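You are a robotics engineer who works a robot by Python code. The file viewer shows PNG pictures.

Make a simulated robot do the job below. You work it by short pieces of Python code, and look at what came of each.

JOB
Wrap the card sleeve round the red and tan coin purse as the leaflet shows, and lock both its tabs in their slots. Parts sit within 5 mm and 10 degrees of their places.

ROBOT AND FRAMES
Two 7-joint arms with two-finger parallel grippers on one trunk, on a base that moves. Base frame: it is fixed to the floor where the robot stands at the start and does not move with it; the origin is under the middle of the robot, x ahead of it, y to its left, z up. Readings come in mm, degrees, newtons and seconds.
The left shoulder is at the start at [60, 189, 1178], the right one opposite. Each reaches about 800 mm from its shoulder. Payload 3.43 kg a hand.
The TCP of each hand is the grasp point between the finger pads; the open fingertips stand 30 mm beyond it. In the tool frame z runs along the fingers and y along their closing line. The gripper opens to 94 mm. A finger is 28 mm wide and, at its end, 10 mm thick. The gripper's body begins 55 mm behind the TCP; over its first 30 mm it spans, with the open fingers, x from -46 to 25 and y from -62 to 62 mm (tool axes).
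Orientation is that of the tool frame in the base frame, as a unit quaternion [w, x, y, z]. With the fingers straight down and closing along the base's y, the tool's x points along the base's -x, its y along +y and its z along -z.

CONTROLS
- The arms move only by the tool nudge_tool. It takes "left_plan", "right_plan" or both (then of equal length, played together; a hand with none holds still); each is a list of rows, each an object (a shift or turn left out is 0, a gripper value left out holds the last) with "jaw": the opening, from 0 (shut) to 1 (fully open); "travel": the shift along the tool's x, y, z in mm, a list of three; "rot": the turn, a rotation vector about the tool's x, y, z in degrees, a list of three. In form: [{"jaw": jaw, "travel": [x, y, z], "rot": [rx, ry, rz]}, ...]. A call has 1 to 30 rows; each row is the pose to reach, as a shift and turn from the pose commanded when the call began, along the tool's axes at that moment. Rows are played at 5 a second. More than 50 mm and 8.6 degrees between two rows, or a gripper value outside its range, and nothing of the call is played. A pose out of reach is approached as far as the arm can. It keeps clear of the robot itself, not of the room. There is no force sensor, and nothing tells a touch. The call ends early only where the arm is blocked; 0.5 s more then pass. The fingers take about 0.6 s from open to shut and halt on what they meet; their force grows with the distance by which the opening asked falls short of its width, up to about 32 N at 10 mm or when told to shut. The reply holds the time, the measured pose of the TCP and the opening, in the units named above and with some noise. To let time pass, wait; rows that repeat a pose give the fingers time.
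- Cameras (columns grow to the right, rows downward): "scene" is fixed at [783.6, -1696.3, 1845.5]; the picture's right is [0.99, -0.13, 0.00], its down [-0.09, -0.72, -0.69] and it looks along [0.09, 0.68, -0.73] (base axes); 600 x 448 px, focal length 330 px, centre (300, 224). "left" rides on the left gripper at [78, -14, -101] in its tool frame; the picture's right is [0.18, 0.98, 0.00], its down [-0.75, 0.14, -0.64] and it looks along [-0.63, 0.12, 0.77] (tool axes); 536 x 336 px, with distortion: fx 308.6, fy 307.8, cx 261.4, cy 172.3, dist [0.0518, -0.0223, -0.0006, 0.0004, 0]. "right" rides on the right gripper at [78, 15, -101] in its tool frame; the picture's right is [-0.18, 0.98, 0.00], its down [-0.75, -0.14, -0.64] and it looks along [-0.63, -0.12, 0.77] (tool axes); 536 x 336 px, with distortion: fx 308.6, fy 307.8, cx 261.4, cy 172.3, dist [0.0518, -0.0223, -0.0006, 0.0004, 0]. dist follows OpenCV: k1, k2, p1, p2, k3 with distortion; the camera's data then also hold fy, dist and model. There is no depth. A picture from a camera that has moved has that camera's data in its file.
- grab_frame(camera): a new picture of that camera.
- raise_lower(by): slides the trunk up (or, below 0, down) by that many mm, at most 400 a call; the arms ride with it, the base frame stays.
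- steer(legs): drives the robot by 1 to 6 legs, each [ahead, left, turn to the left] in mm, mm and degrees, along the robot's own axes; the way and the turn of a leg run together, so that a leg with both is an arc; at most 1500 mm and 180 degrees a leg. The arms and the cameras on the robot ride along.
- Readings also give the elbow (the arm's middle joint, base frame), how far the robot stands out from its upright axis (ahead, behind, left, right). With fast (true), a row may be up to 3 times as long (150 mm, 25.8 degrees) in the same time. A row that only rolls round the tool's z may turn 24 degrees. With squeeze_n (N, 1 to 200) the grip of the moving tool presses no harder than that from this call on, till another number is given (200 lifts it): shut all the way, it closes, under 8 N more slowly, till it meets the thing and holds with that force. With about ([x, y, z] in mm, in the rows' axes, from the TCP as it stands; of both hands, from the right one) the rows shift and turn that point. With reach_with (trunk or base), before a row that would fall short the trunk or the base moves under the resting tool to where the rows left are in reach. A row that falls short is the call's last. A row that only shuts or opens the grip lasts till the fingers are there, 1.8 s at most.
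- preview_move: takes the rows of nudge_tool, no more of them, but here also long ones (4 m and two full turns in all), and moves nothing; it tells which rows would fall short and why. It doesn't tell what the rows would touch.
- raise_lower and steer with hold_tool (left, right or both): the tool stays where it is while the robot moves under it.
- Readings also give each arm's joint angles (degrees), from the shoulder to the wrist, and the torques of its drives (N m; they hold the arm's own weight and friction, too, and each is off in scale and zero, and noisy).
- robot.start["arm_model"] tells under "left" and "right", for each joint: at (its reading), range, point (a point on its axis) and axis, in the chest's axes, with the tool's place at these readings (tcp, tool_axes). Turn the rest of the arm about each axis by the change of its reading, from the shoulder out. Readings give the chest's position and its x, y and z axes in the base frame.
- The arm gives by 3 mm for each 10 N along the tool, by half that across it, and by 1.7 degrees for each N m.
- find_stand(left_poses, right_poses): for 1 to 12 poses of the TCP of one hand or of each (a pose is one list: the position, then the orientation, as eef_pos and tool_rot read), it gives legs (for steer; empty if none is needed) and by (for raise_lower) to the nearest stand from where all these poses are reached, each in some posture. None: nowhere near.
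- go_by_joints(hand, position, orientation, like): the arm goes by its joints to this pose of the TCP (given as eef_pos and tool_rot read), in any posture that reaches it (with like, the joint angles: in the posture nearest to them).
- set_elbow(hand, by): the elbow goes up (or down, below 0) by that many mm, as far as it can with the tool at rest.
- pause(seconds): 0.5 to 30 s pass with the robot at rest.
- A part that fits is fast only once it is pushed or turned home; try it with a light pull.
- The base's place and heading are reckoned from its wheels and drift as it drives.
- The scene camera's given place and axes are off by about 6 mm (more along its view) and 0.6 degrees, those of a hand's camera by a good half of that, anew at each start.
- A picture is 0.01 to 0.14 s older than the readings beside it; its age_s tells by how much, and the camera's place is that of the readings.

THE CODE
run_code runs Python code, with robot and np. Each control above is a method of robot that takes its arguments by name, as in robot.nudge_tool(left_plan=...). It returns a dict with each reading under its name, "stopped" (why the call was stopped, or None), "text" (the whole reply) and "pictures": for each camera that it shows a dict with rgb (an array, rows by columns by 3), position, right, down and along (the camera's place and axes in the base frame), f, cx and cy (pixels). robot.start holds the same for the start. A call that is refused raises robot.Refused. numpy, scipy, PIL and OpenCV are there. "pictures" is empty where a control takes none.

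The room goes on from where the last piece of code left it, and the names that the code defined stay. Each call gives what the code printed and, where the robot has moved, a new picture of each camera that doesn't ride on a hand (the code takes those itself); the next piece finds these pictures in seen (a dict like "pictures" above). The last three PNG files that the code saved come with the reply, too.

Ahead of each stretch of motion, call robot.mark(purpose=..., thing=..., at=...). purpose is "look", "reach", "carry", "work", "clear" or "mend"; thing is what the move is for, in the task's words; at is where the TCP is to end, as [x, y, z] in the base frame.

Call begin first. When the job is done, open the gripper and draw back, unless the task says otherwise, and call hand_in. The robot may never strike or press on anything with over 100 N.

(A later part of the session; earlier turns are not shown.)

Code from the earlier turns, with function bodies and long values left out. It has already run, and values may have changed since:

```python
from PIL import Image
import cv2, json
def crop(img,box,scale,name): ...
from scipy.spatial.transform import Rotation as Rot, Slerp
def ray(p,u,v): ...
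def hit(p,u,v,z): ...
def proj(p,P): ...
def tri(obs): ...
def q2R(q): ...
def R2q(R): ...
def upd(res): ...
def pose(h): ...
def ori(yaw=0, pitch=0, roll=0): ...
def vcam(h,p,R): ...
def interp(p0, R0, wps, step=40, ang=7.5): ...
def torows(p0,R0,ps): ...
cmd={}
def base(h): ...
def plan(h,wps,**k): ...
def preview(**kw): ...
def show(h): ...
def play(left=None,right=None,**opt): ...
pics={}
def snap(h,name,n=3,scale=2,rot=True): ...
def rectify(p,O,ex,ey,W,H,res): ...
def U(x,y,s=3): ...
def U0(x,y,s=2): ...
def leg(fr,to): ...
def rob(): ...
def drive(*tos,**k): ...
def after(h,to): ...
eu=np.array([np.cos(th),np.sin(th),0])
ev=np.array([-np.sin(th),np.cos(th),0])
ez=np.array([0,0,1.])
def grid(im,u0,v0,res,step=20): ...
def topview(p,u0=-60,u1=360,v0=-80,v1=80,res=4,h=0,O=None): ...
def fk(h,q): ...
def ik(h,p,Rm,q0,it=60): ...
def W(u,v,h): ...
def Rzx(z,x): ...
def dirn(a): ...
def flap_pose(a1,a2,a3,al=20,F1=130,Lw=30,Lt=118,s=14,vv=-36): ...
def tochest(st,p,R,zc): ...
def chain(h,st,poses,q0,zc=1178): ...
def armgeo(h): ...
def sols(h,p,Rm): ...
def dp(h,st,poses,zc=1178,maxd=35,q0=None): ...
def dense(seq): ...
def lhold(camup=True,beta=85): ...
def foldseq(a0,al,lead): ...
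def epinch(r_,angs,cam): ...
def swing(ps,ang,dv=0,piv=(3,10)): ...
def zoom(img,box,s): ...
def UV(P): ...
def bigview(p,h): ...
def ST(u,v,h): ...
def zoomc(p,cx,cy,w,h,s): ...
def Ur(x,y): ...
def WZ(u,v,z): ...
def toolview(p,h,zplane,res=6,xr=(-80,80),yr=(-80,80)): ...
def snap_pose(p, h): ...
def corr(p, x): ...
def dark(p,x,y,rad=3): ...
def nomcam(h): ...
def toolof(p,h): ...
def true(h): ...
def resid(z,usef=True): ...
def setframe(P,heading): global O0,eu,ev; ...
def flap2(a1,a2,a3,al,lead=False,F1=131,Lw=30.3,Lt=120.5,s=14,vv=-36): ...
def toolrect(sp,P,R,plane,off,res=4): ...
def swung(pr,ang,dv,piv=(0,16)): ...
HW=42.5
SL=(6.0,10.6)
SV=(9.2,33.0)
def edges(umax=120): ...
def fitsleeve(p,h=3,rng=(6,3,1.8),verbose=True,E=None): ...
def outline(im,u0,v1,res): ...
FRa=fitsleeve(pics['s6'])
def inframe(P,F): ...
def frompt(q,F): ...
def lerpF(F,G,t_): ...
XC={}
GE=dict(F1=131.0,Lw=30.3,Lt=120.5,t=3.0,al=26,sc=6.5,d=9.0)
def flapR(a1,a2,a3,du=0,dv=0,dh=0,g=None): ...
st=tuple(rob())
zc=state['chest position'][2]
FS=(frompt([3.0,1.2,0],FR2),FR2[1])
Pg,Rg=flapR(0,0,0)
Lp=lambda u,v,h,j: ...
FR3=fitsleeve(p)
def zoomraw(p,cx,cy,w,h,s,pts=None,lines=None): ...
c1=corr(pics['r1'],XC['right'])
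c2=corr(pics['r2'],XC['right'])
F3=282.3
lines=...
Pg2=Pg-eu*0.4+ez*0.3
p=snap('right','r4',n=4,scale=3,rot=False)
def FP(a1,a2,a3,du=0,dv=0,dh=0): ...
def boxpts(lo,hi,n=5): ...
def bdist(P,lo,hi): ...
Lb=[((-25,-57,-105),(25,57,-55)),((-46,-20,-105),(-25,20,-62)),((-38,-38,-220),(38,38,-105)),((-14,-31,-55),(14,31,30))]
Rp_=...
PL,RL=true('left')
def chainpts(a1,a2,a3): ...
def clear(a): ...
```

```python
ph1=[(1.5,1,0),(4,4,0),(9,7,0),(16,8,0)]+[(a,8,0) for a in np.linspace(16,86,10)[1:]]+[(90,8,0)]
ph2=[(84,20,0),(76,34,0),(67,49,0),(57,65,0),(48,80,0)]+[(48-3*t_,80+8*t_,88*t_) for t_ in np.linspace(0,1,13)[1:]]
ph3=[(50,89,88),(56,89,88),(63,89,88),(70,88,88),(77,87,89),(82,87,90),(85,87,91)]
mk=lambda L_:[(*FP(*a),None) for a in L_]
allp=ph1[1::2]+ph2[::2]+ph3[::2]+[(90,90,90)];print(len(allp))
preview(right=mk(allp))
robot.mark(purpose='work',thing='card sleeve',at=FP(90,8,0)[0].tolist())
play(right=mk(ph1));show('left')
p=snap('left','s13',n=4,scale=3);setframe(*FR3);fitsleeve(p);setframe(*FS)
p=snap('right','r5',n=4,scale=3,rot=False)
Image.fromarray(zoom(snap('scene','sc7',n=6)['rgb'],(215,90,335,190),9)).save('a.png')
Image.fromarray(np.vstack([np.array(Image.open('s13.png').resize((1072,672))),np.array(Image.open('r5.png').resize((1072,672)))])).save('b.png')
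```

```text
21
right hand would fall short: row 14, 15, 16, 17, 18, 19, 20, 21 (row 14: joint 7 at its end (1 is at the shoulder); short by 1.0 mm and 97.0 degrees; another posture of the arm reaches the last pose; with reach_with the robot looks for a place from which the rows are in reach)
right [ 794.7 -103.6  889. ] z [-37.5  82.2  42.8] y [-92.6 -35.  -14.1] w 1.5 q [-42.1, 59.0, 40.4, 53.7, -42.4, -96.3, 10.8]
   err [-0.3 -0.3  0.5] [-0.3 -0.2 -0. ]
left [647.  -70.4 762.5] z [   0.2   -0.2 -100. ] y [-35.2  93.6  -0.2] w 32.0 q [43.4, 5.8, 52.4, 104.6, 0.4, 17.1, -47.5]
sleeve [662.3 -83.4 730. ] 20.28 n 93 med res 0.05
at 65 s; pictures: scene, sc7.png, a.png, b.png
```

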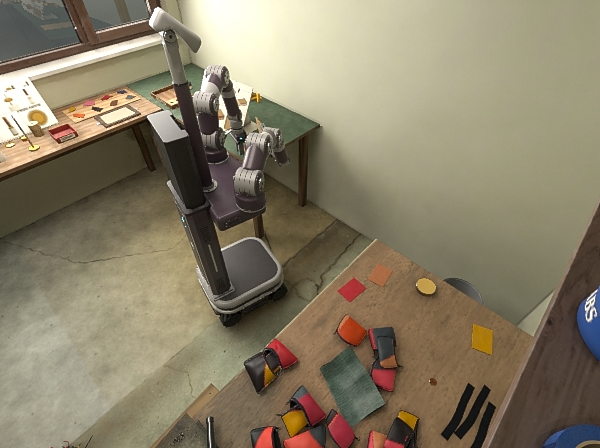

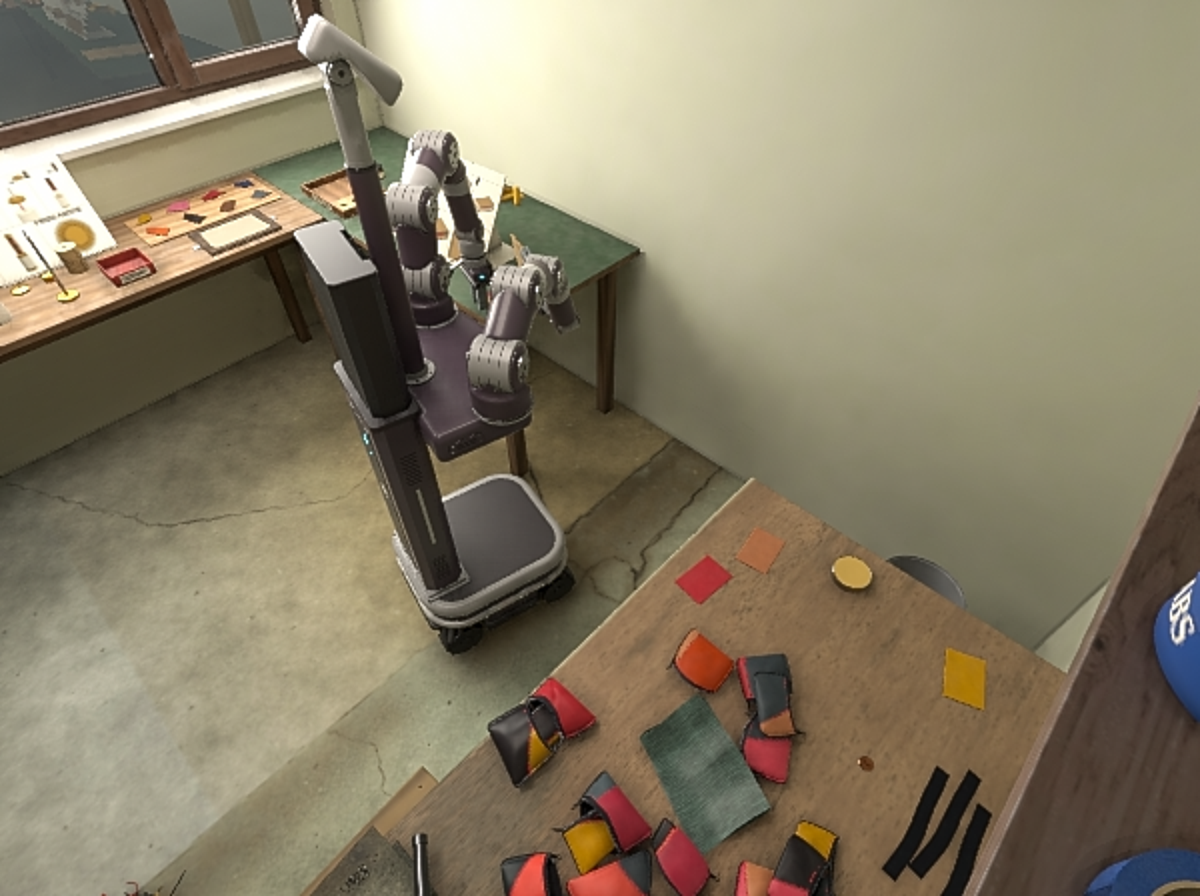

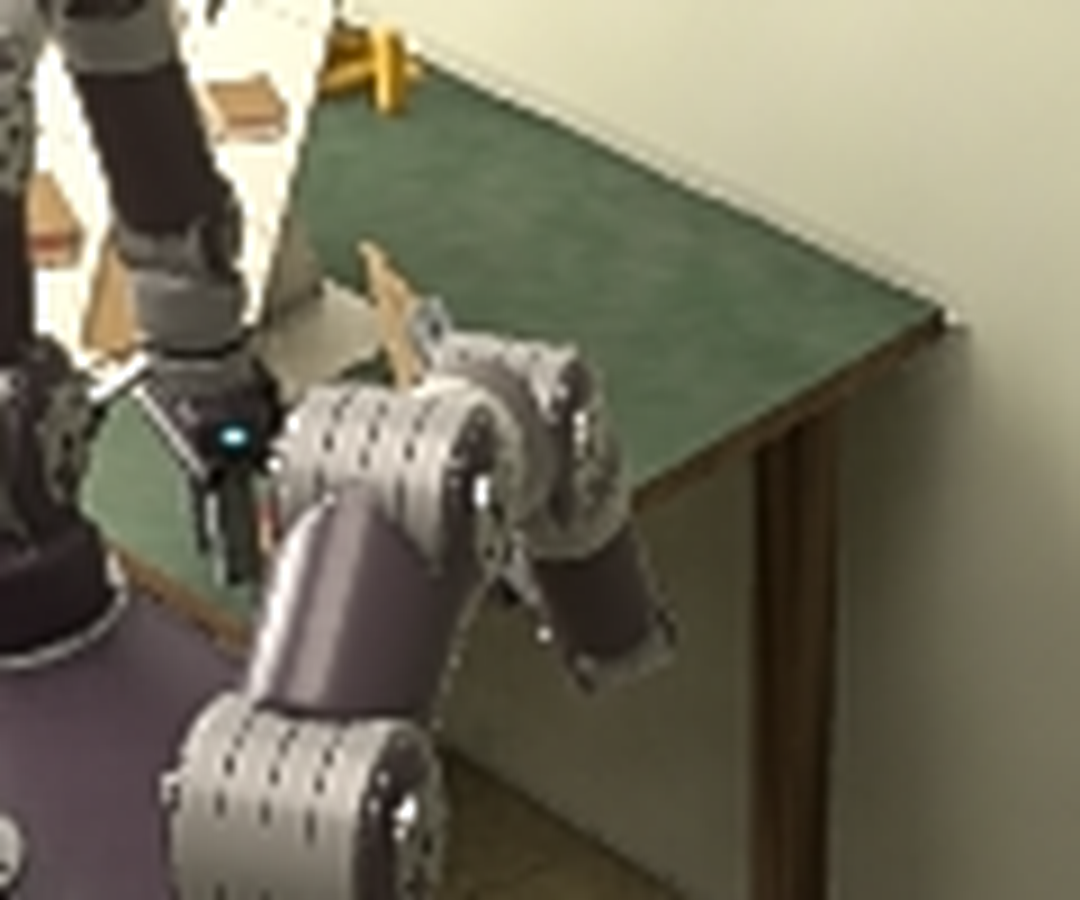

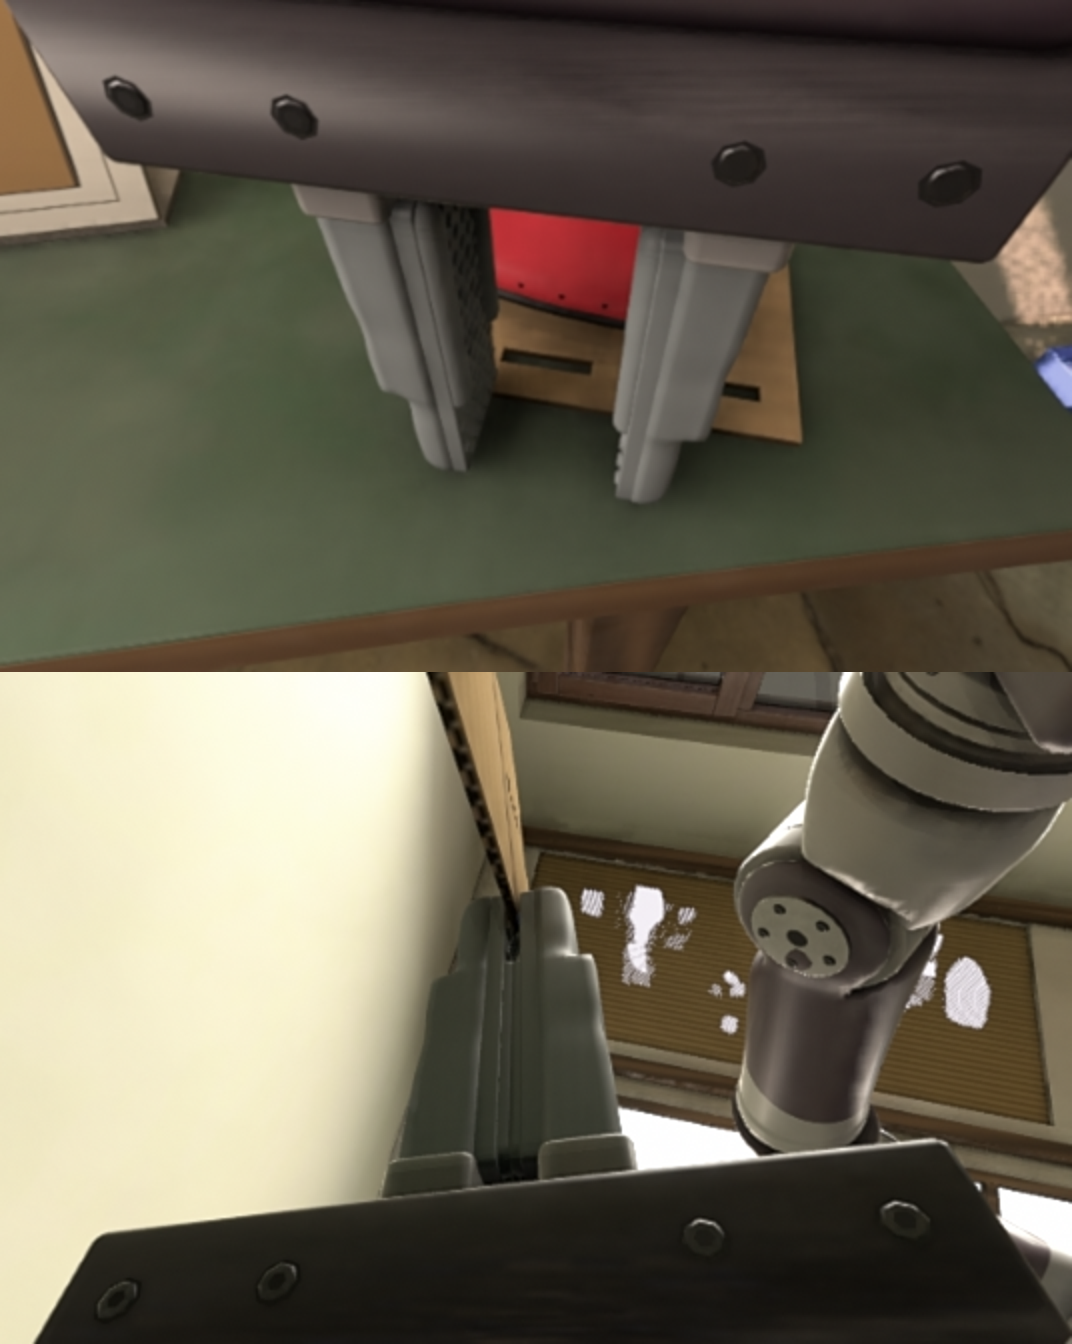

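```python
allp=ph2+ph3+[(88,88,91),(90,90,90)];print(len(allp))
preview(right=mk(allp))
b,qs=dp('right',st,[FP(*a) for a in allp],zc,maxd=25);print(b);print(qs.round(0)[[0,4,10,16,20,-1]])
Image.fromarray(np.hstack([zoomraw(pics[k],255,100,80,110,9) for k in('r4','r5')])).save('a.png')
```

```text
26
every row is in reach
11.826869135021695
[[ -42.   55.   60.   30.  -45.  -91.   11.]
 [ -41.   59.   59.   28.  -56.  -92.  -11.]
 [ -39.   52.   52.   38.  -75.  -82.  -48.]
 [ -41.   37.   56.   49.  -81.  -62.  -89.]
 [ -48.   34.   53.   67.  -63.  -52. -129.]
 [ -55.   25.   83.   42.  -46.  -41. -157.]]
at 65 s; pictures: scene, a.png
```

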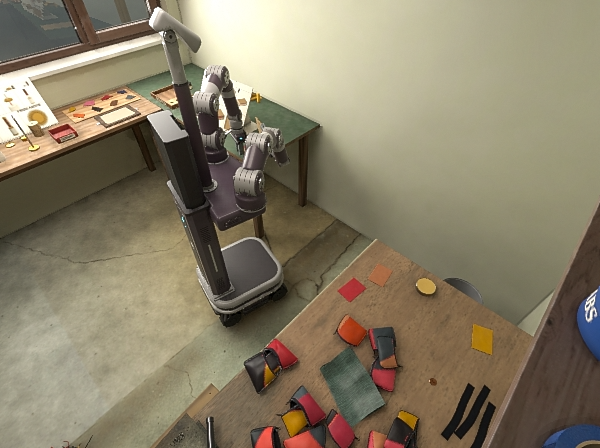

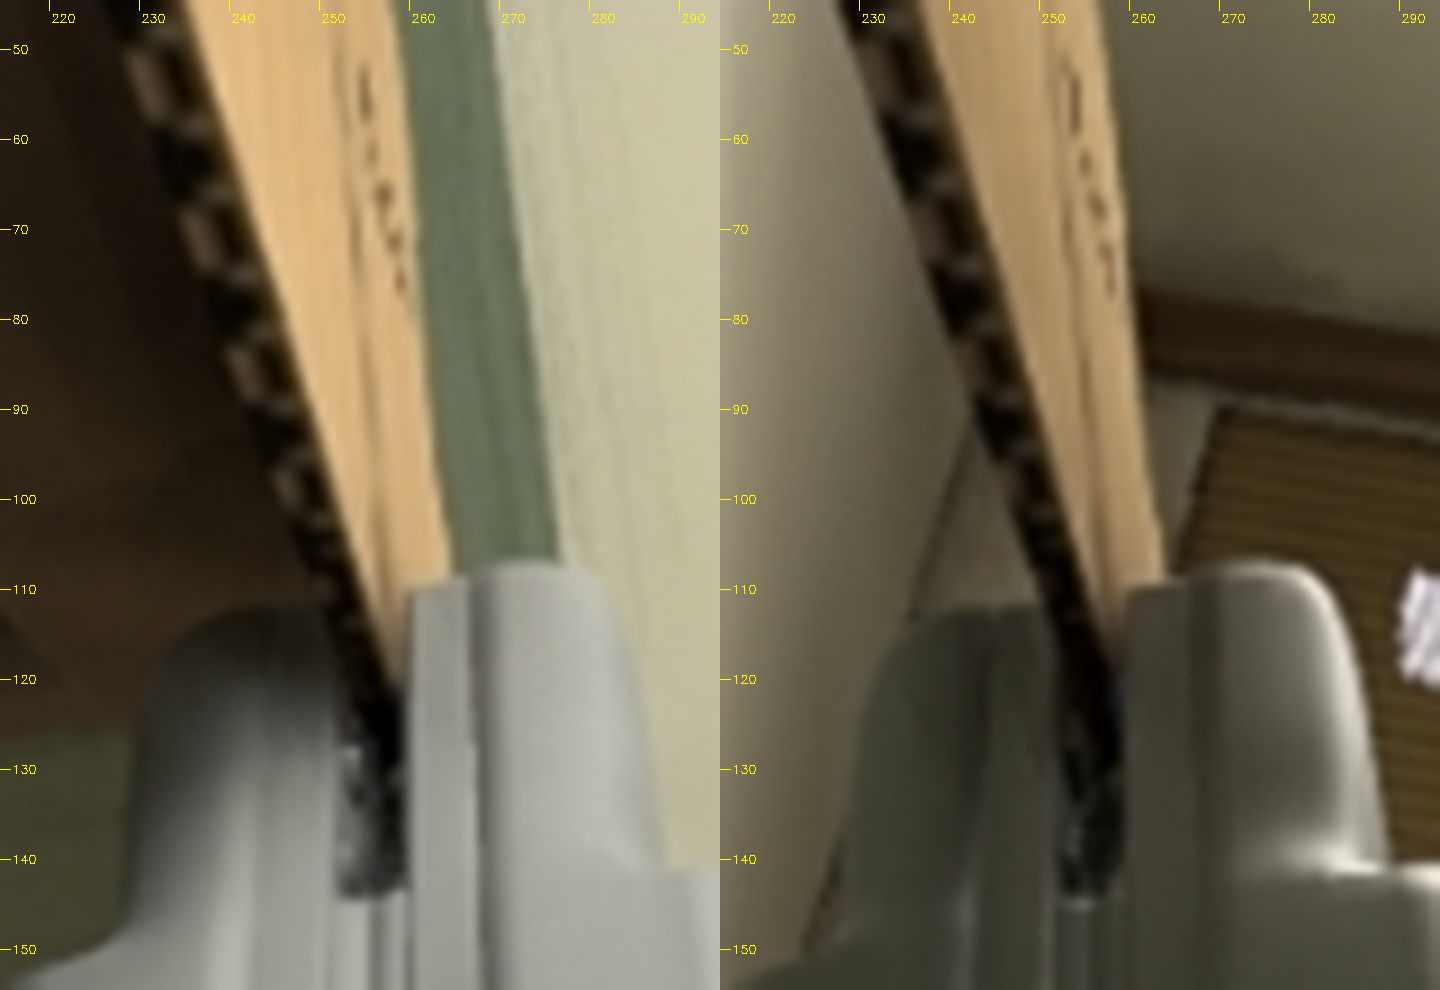

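```python
robot.mark(purpose='work',thing='card sleeve',at=FP(*ph2[-1])[0].tolist())
play(right=mk(ph2));show('left')
def both(n_):
    p=snap('left','L%d'%n_,n=6,scale=3);q_=snap('right','R%d'%n_,n=6,scale=3);return p,q_
p,q_=both(14);setframe(*FR3);fitsleeve(p);setframe(*FS)
Image.fromarray(zoom(robot.grab_frame(camera='scene')['pictures']['scene']['rgb'],(215,90,335,190),9)).save('a.png')
```

```text
right [ 747.7 -120.9  841.2] z [-62.7  72.4 -28.7] y [ 61.5  23.4 -75.3] w 1.5 q [-41.6, 36.1, 56.2, 49.5, -80.7, -61.5, -88.7]
   err [-1.1 -0.1  0.8] [ 0.1 -0.1  0.1]
left [647.  -70.5 762.5] z [   0.6   -0.1 -100. ] y [-34.8  93.7  -0.3] w 32.0 q [43.5, 5.8, 52.4, 104.6, 0.8, 17.0, -48.1]
sleeve [663.  -83.9 730. ] 20.54 n 93 med res 0.06
at 69 s; pictures: scene, L14.png, R14.png, a.png
```

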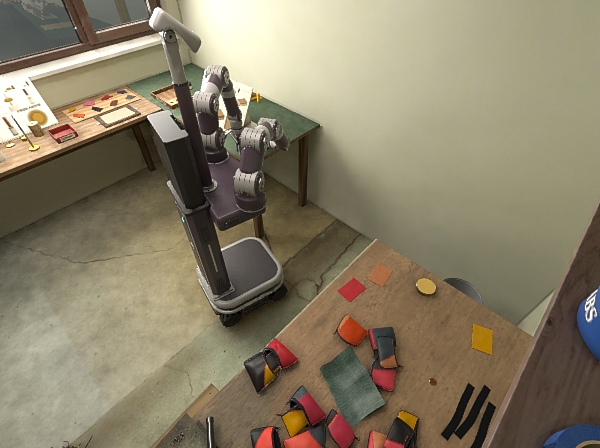

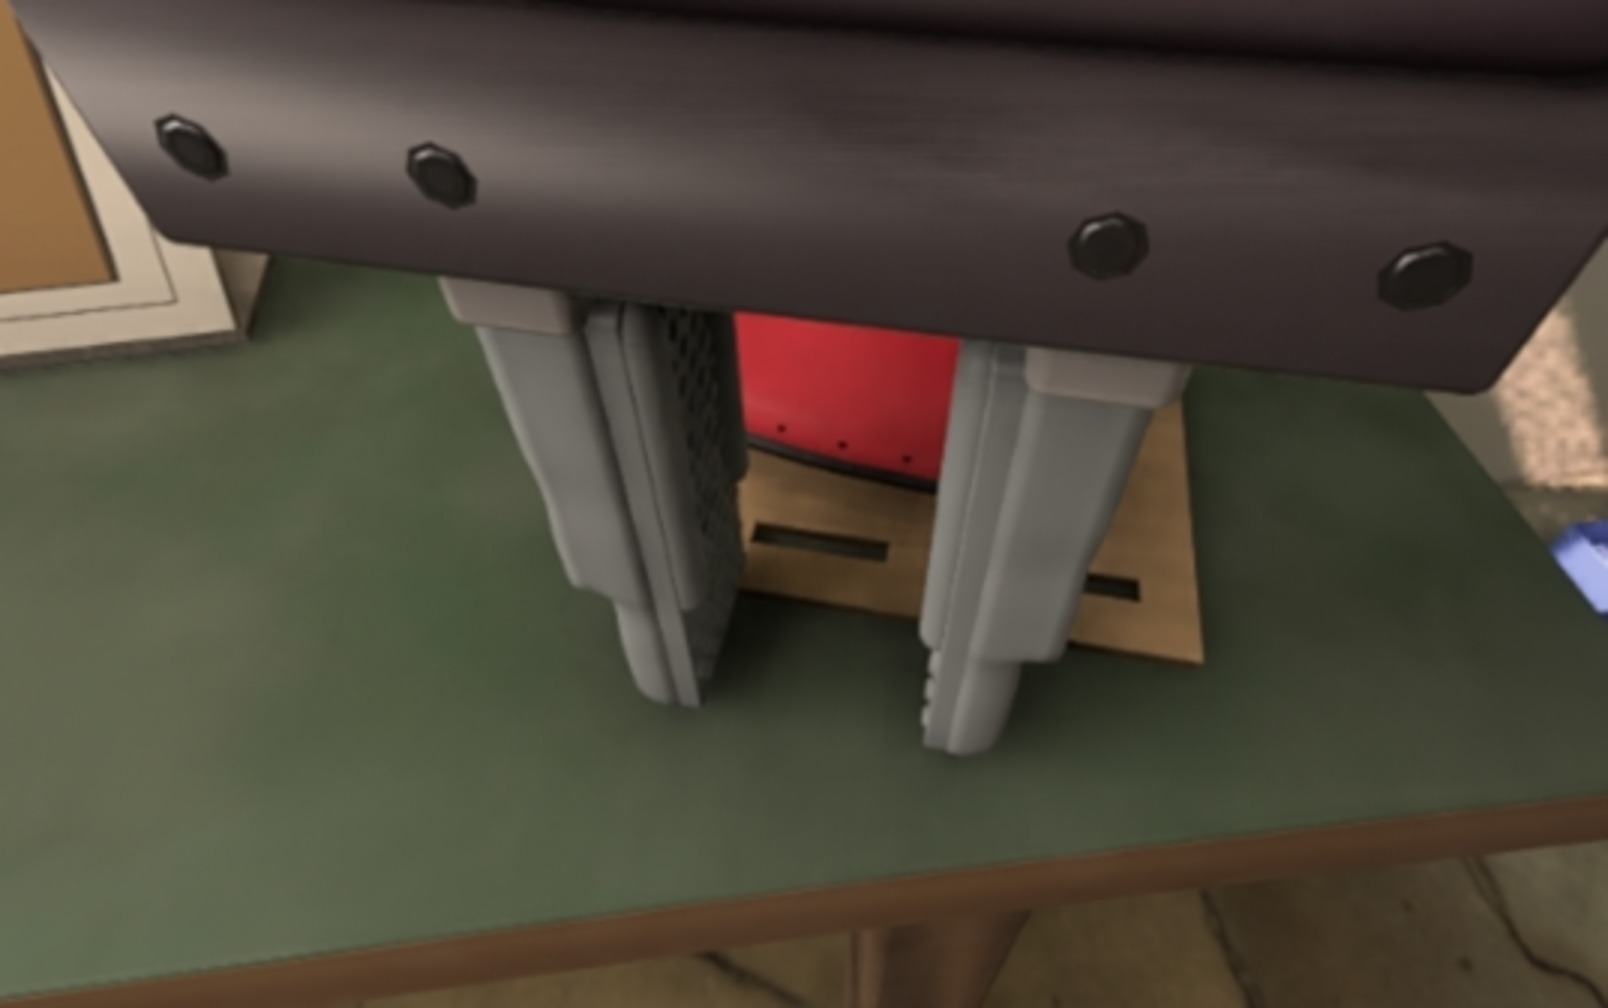

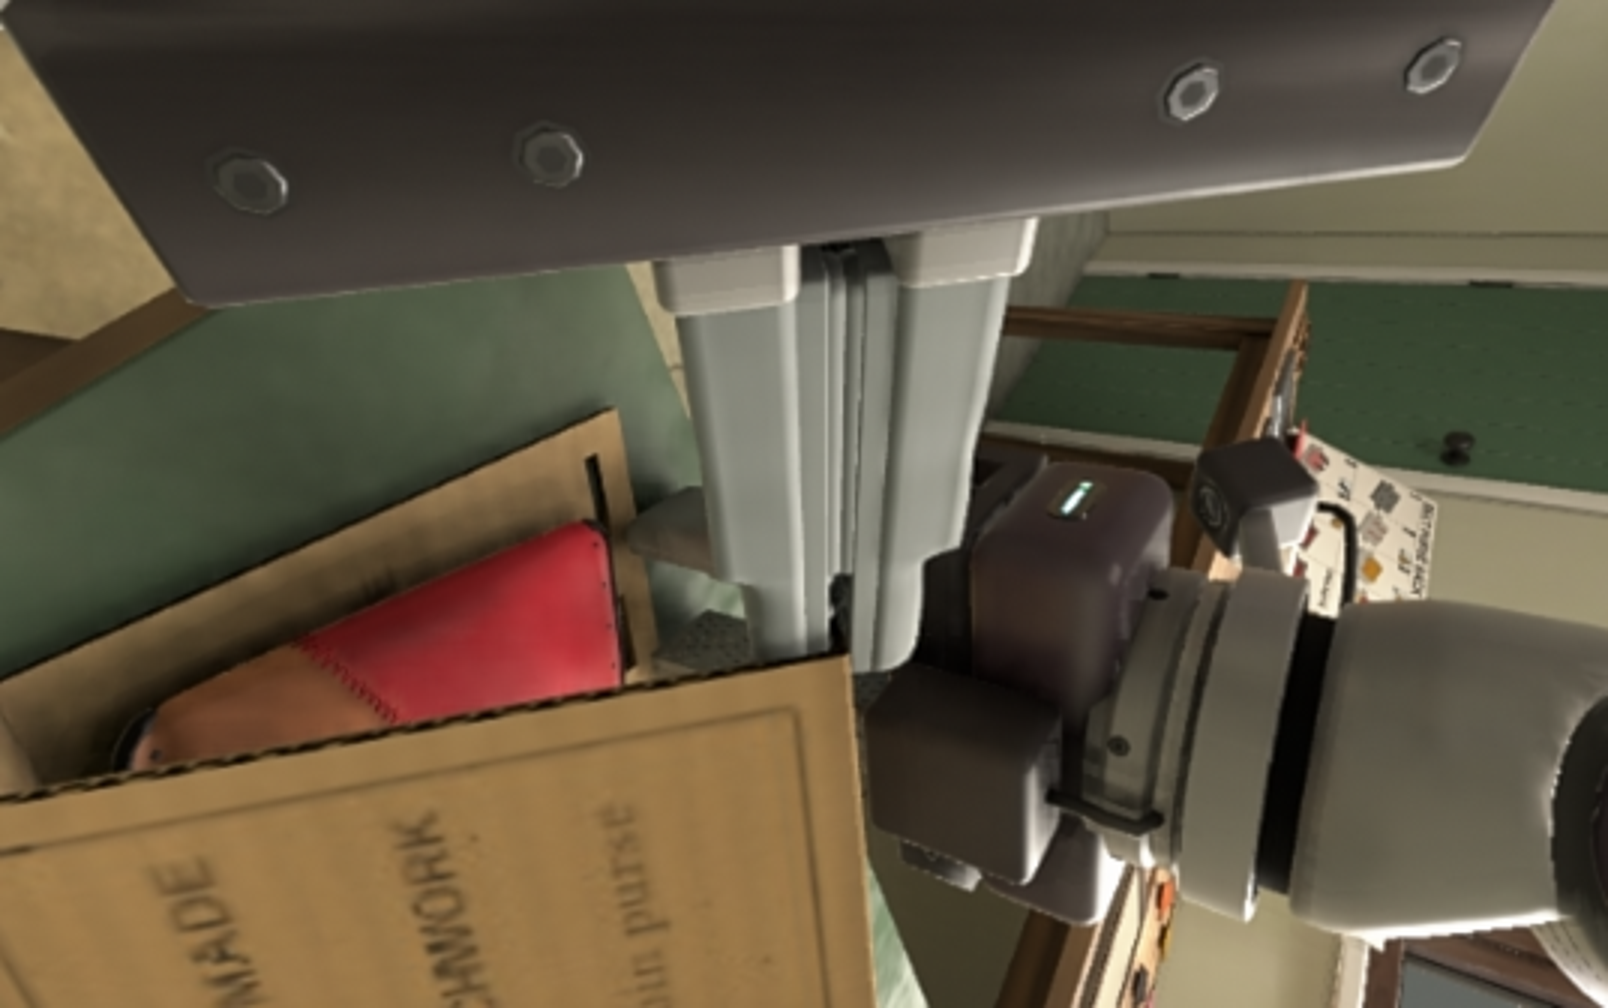

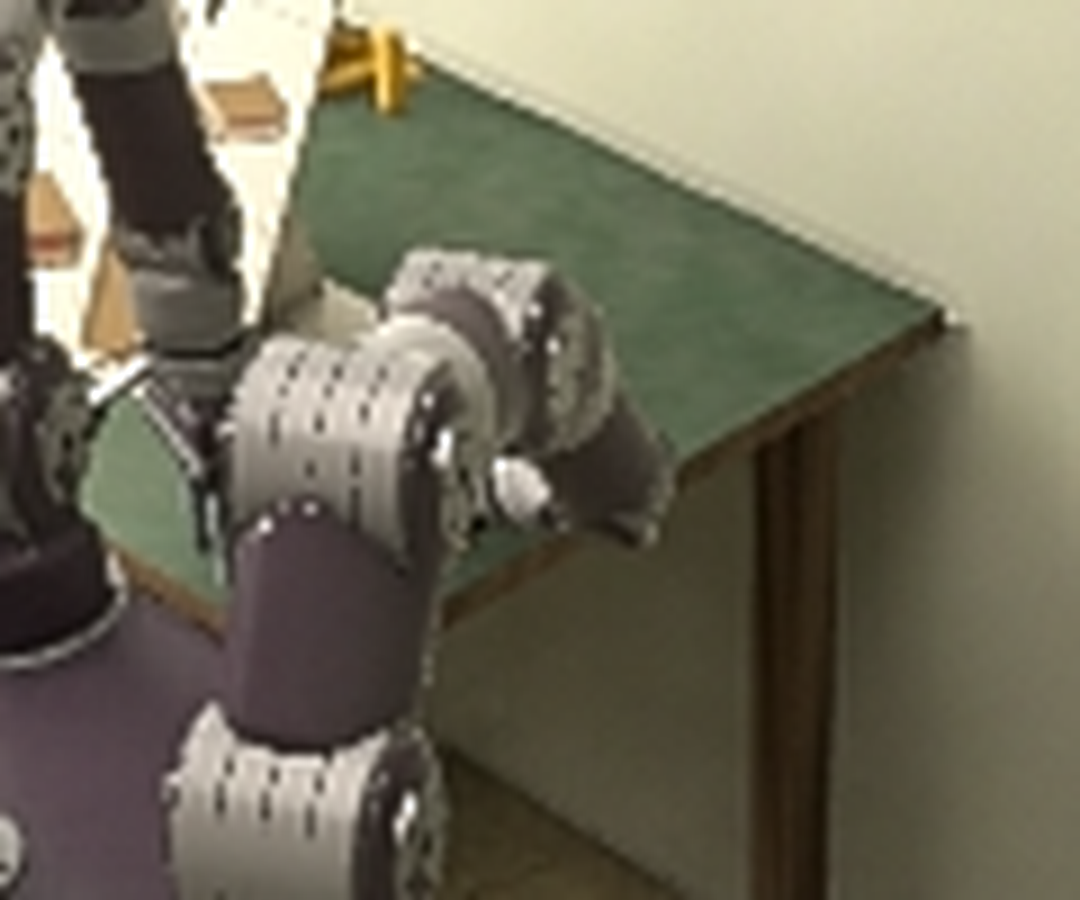

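```python
ph3=[(49,89,88),(55,89,88),(62,89,88),(69,89,88),(76,88,89),(82,87.5,90),(86,87.5,91)]
robot.mark(purpose='work',thing='card sleeve',at=FP(*ph3[-1])[0].tolist())
play(right=mk(ph3));show('left')
p,q_=both(15);setframe(*FR3);fitsleeve(p);setframe(*FS)
def flaplines(Pt,Rt):
    # flap outline (outer face) carried by the right hand
    P0_,R0_=FP(0,0,0);T=lambda X:Pt+Rt.apply(R0_.inv().apply(X-P0_))
    o=[(0,-HW),(28.3,-HW),(28.3,-31.5),(31.5,-31.5),(31.5,-10.5),(28.3,-10.5),(28.3,10.5),(31.5,10.5),(31.5,31.5),(28.3,31.5),(28.3,HW),(0,HW),(0,-HW)]
    return [T(W(F3+s_,v,0)) for s_,v in o]
def slotlines(): return [[W(SL[0],s_*SV[0],3),W(SL[1],s_*SV[0],3),W(SL[1],s_*SV[1],3),W(SL[0],s_*SV[1],3),W(SL[0],s_*SV[0],3)] for s_ in(1,-1)]
cl=corr(p,XC['left'])
z=zoomraw(cl,215,170,170,110,9,lines=[flaplines(*cmd['right'])]+slotlines());Image.fromarray(z[::-1,::-1]).save('a.png')
```

```text
right [ 697.8 -140.2  771.9] z [-35.4  83.  -43. ] y [93.2 35.  -9.3] w 1.5 q [-54.0, 23.2, 81.8, 44.5, -50.9, -41.7, -148.2]
   err [-0.5 -0.4  0.1] [ 0.4 -0.  -0.1]
left [646.5 -71.  762.5] z [   0.    0. -100.] y [-35.2  93.6   0. ] w 32.0 q [43.2, 5.7, 52.4, 104.7, -0.2, 17.1, -46.8]
sleeve [660.8 -84.3 730. ] 20.7 n 73 med res 0.06
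at 71 s; pictures: scene, L15.png, R15.png, a.png
```

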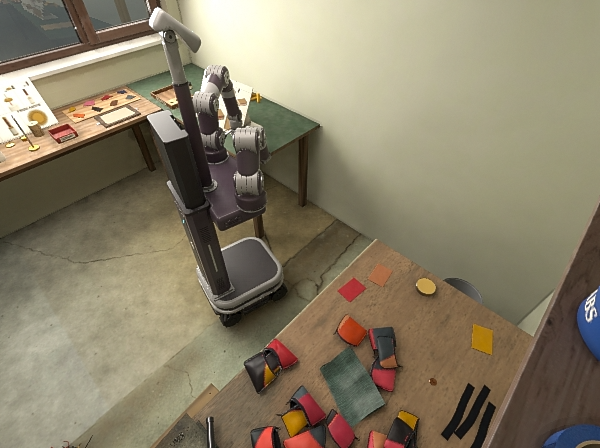

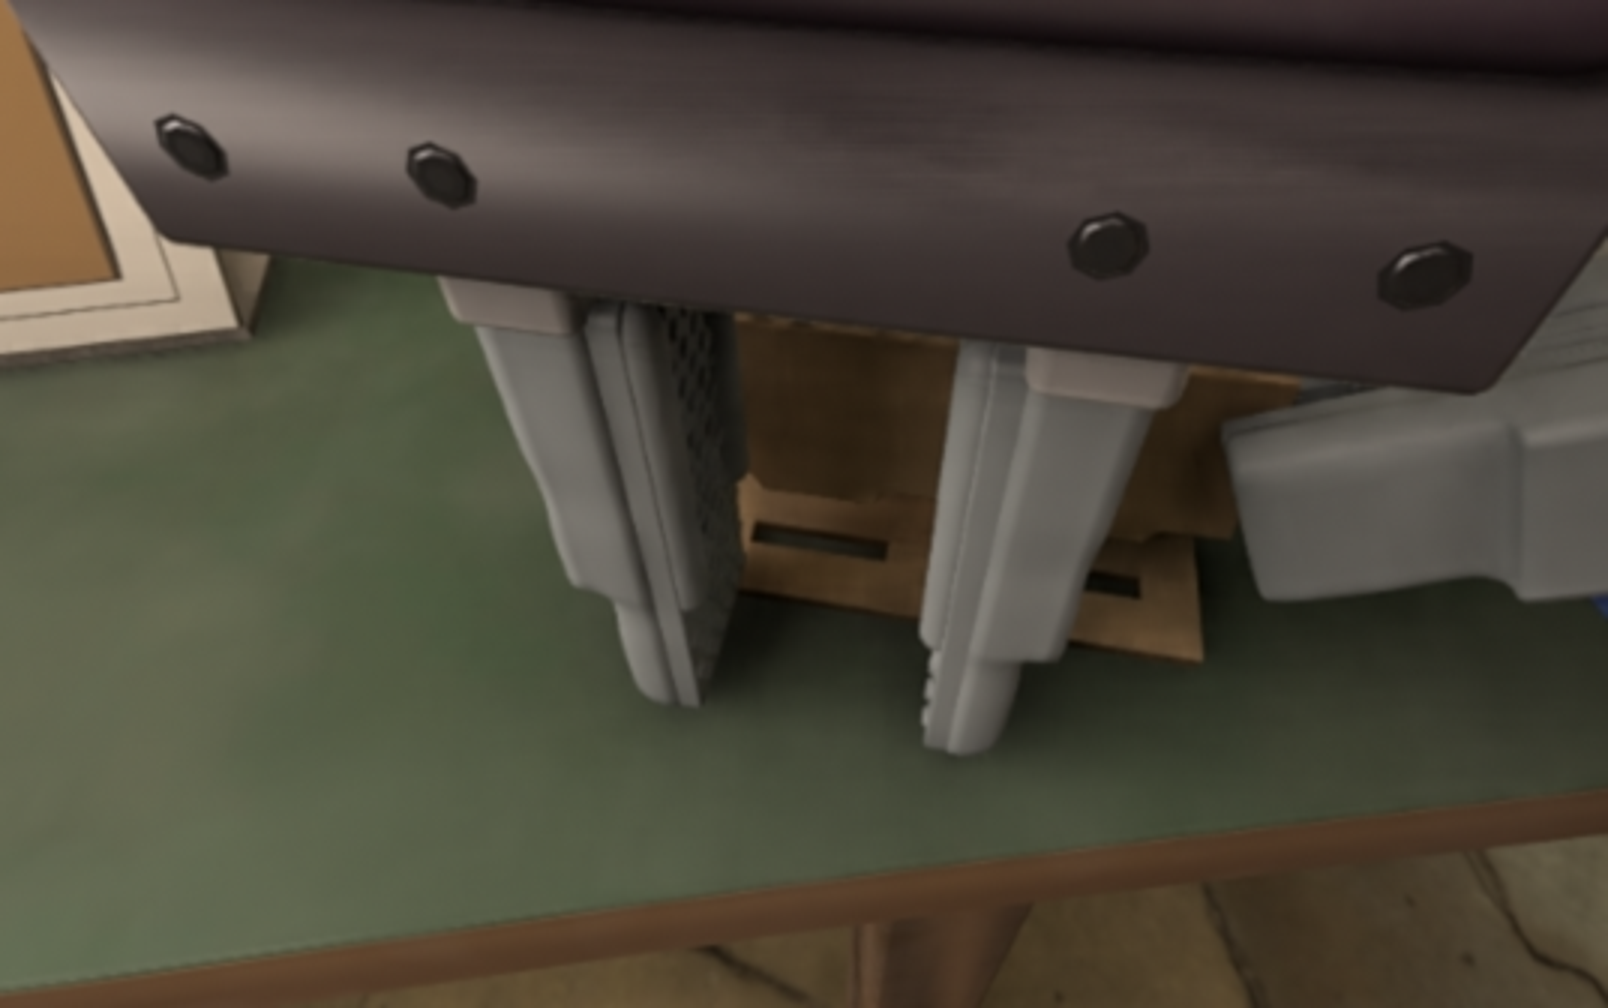

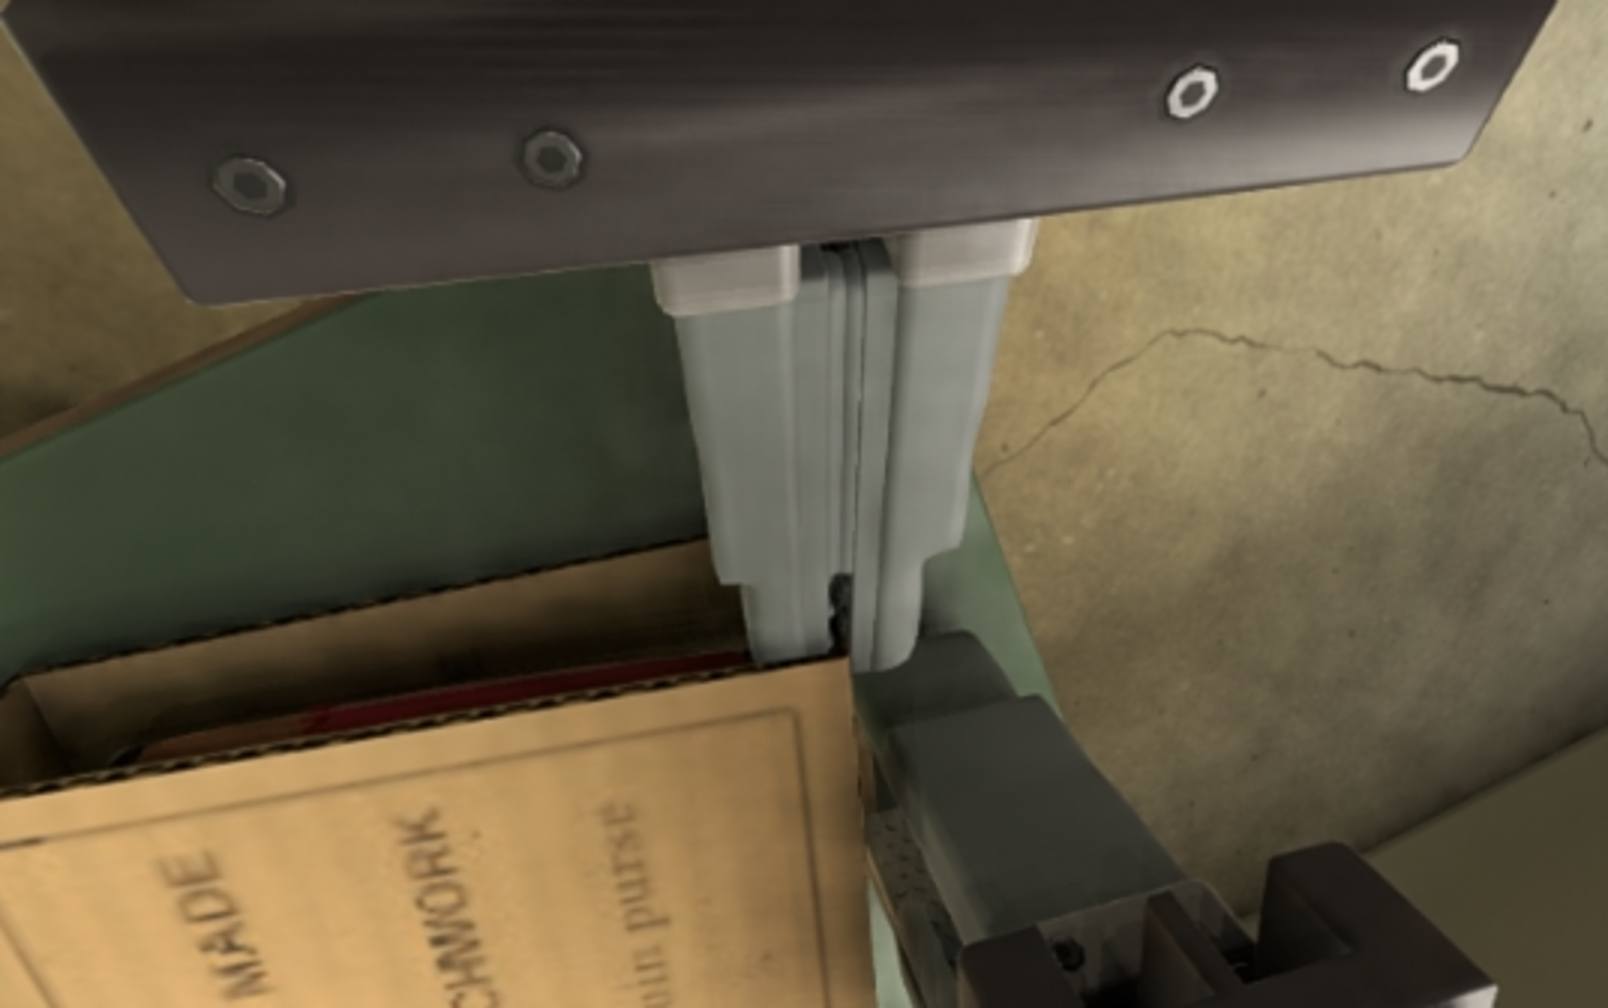

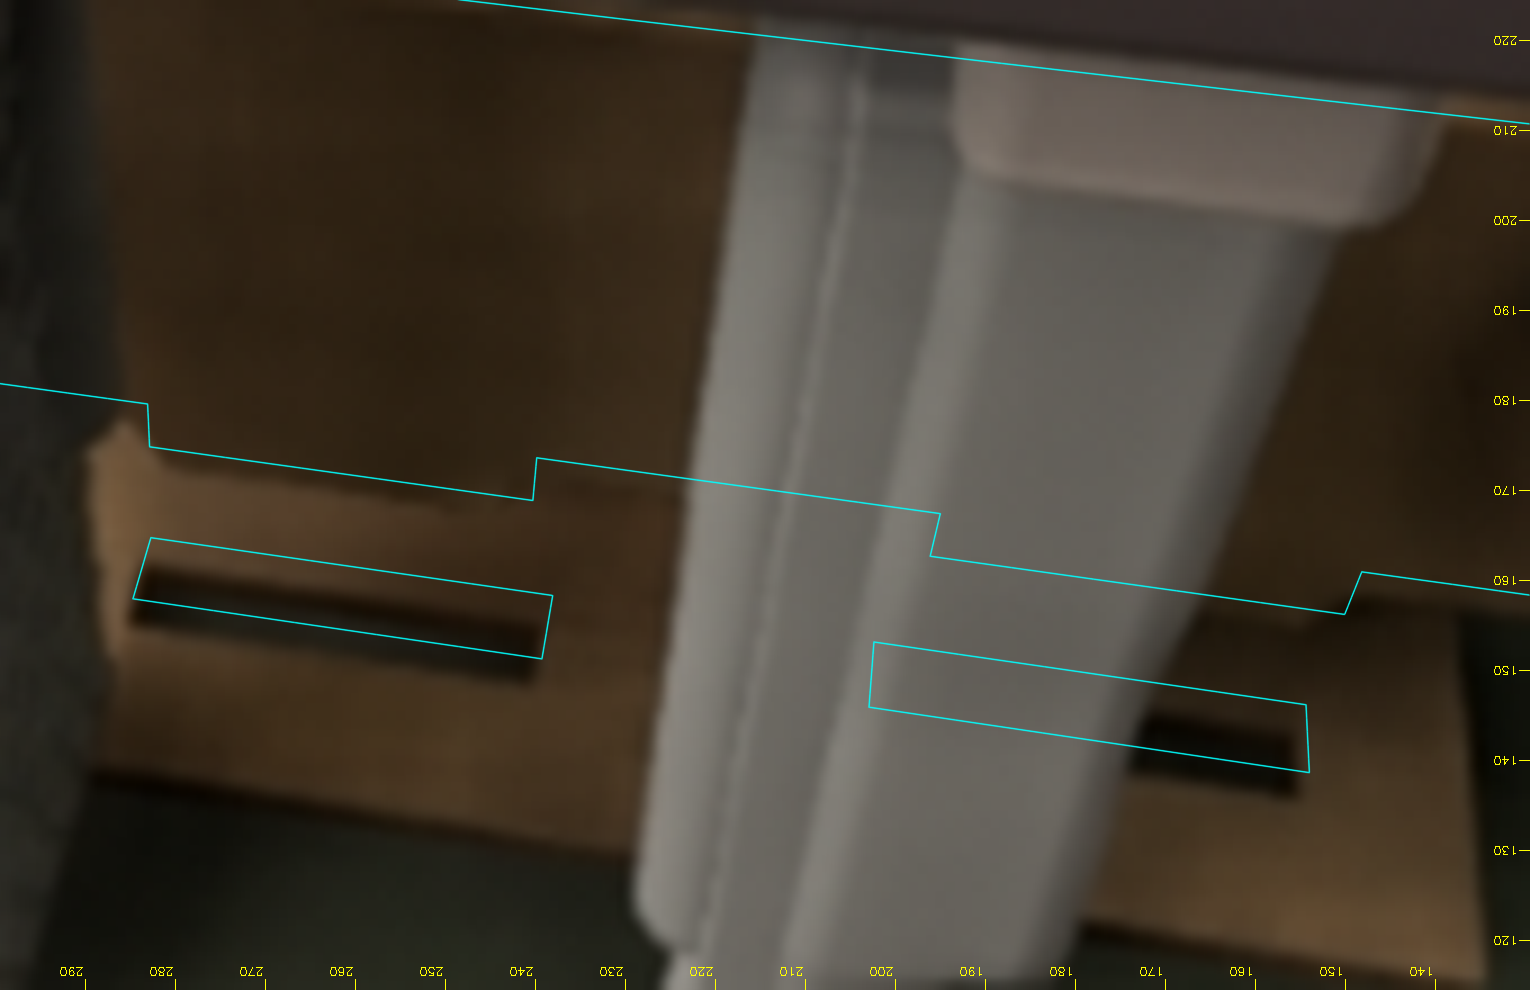

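```python
robot.mark(purpose='work',thing='card sleeve',at=FP(90,90,90)[0].tolist())
play(right=[(*FP(88,88,91.5),None),(*FP(89.5,88.7,91.3,du=-0.4),None),(*FP(90,90,90,du=-0.5,dh=3.3),None)])
p,q_=both(16)
def camfit(p):
    # the left camera's pose in the sleeve frame FS, from the slots and edges
    c=corr(p,XC['left']);setframe(*FS);F=fitsleeve(c,rng=(3,2,1.5));setframe(*FS)
    Rz=Rot.from_euler('z',FS[1]-F[1],degrees=True);c=dict(c);c['position']=FS[0]+Rz.apply(c['position']-F[0])
    for k in('right','down','along'): c[k]=Rz.apply(c[k])
    return c
def bright(p,g=2.2):
    q_=dict(p);q_['rgb']=(p['rgb'].astype(float)*g).clip(0,255).astype(np.uint8);return q_
cl=camfit(p)
z=zoomraw(bright(cl),210,165,170,70,9,lines=[flaplines(*cmd['right'])]+slotlines());z2=zoomraw(bright(cl),210,165,170,70,9)
Image.fromarray(np.vstack([z[::-1,::-1],z2[::-1,::-1]])).save('a.png')
print(UV(toolof(q_,'right')[0]),UV(pose('right')[0]),UV(cmd['right'][0]))
```

```text
right [ 694.6 -139.8  762. ] z [-31.9  84.2 -43.5] y [93.6 35.2 -0.4] w 1.5 q [-55.5, 23.2, 84.9, 41.8, -45.5, -40.3, -156.4]
   err [-1.   1.   0.7] [ 0.1  0.3 -0. ]
sleeve [662.2 -81.8 730. ] 20.56 n 66 med res 0.22
[  7.2 -65.5  32. ] [  7.8 -65.2  32. ] [  8.3 -66.5  31.3]
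at 71 s; pictures: scene, L16.png, R16.png, a.png
```

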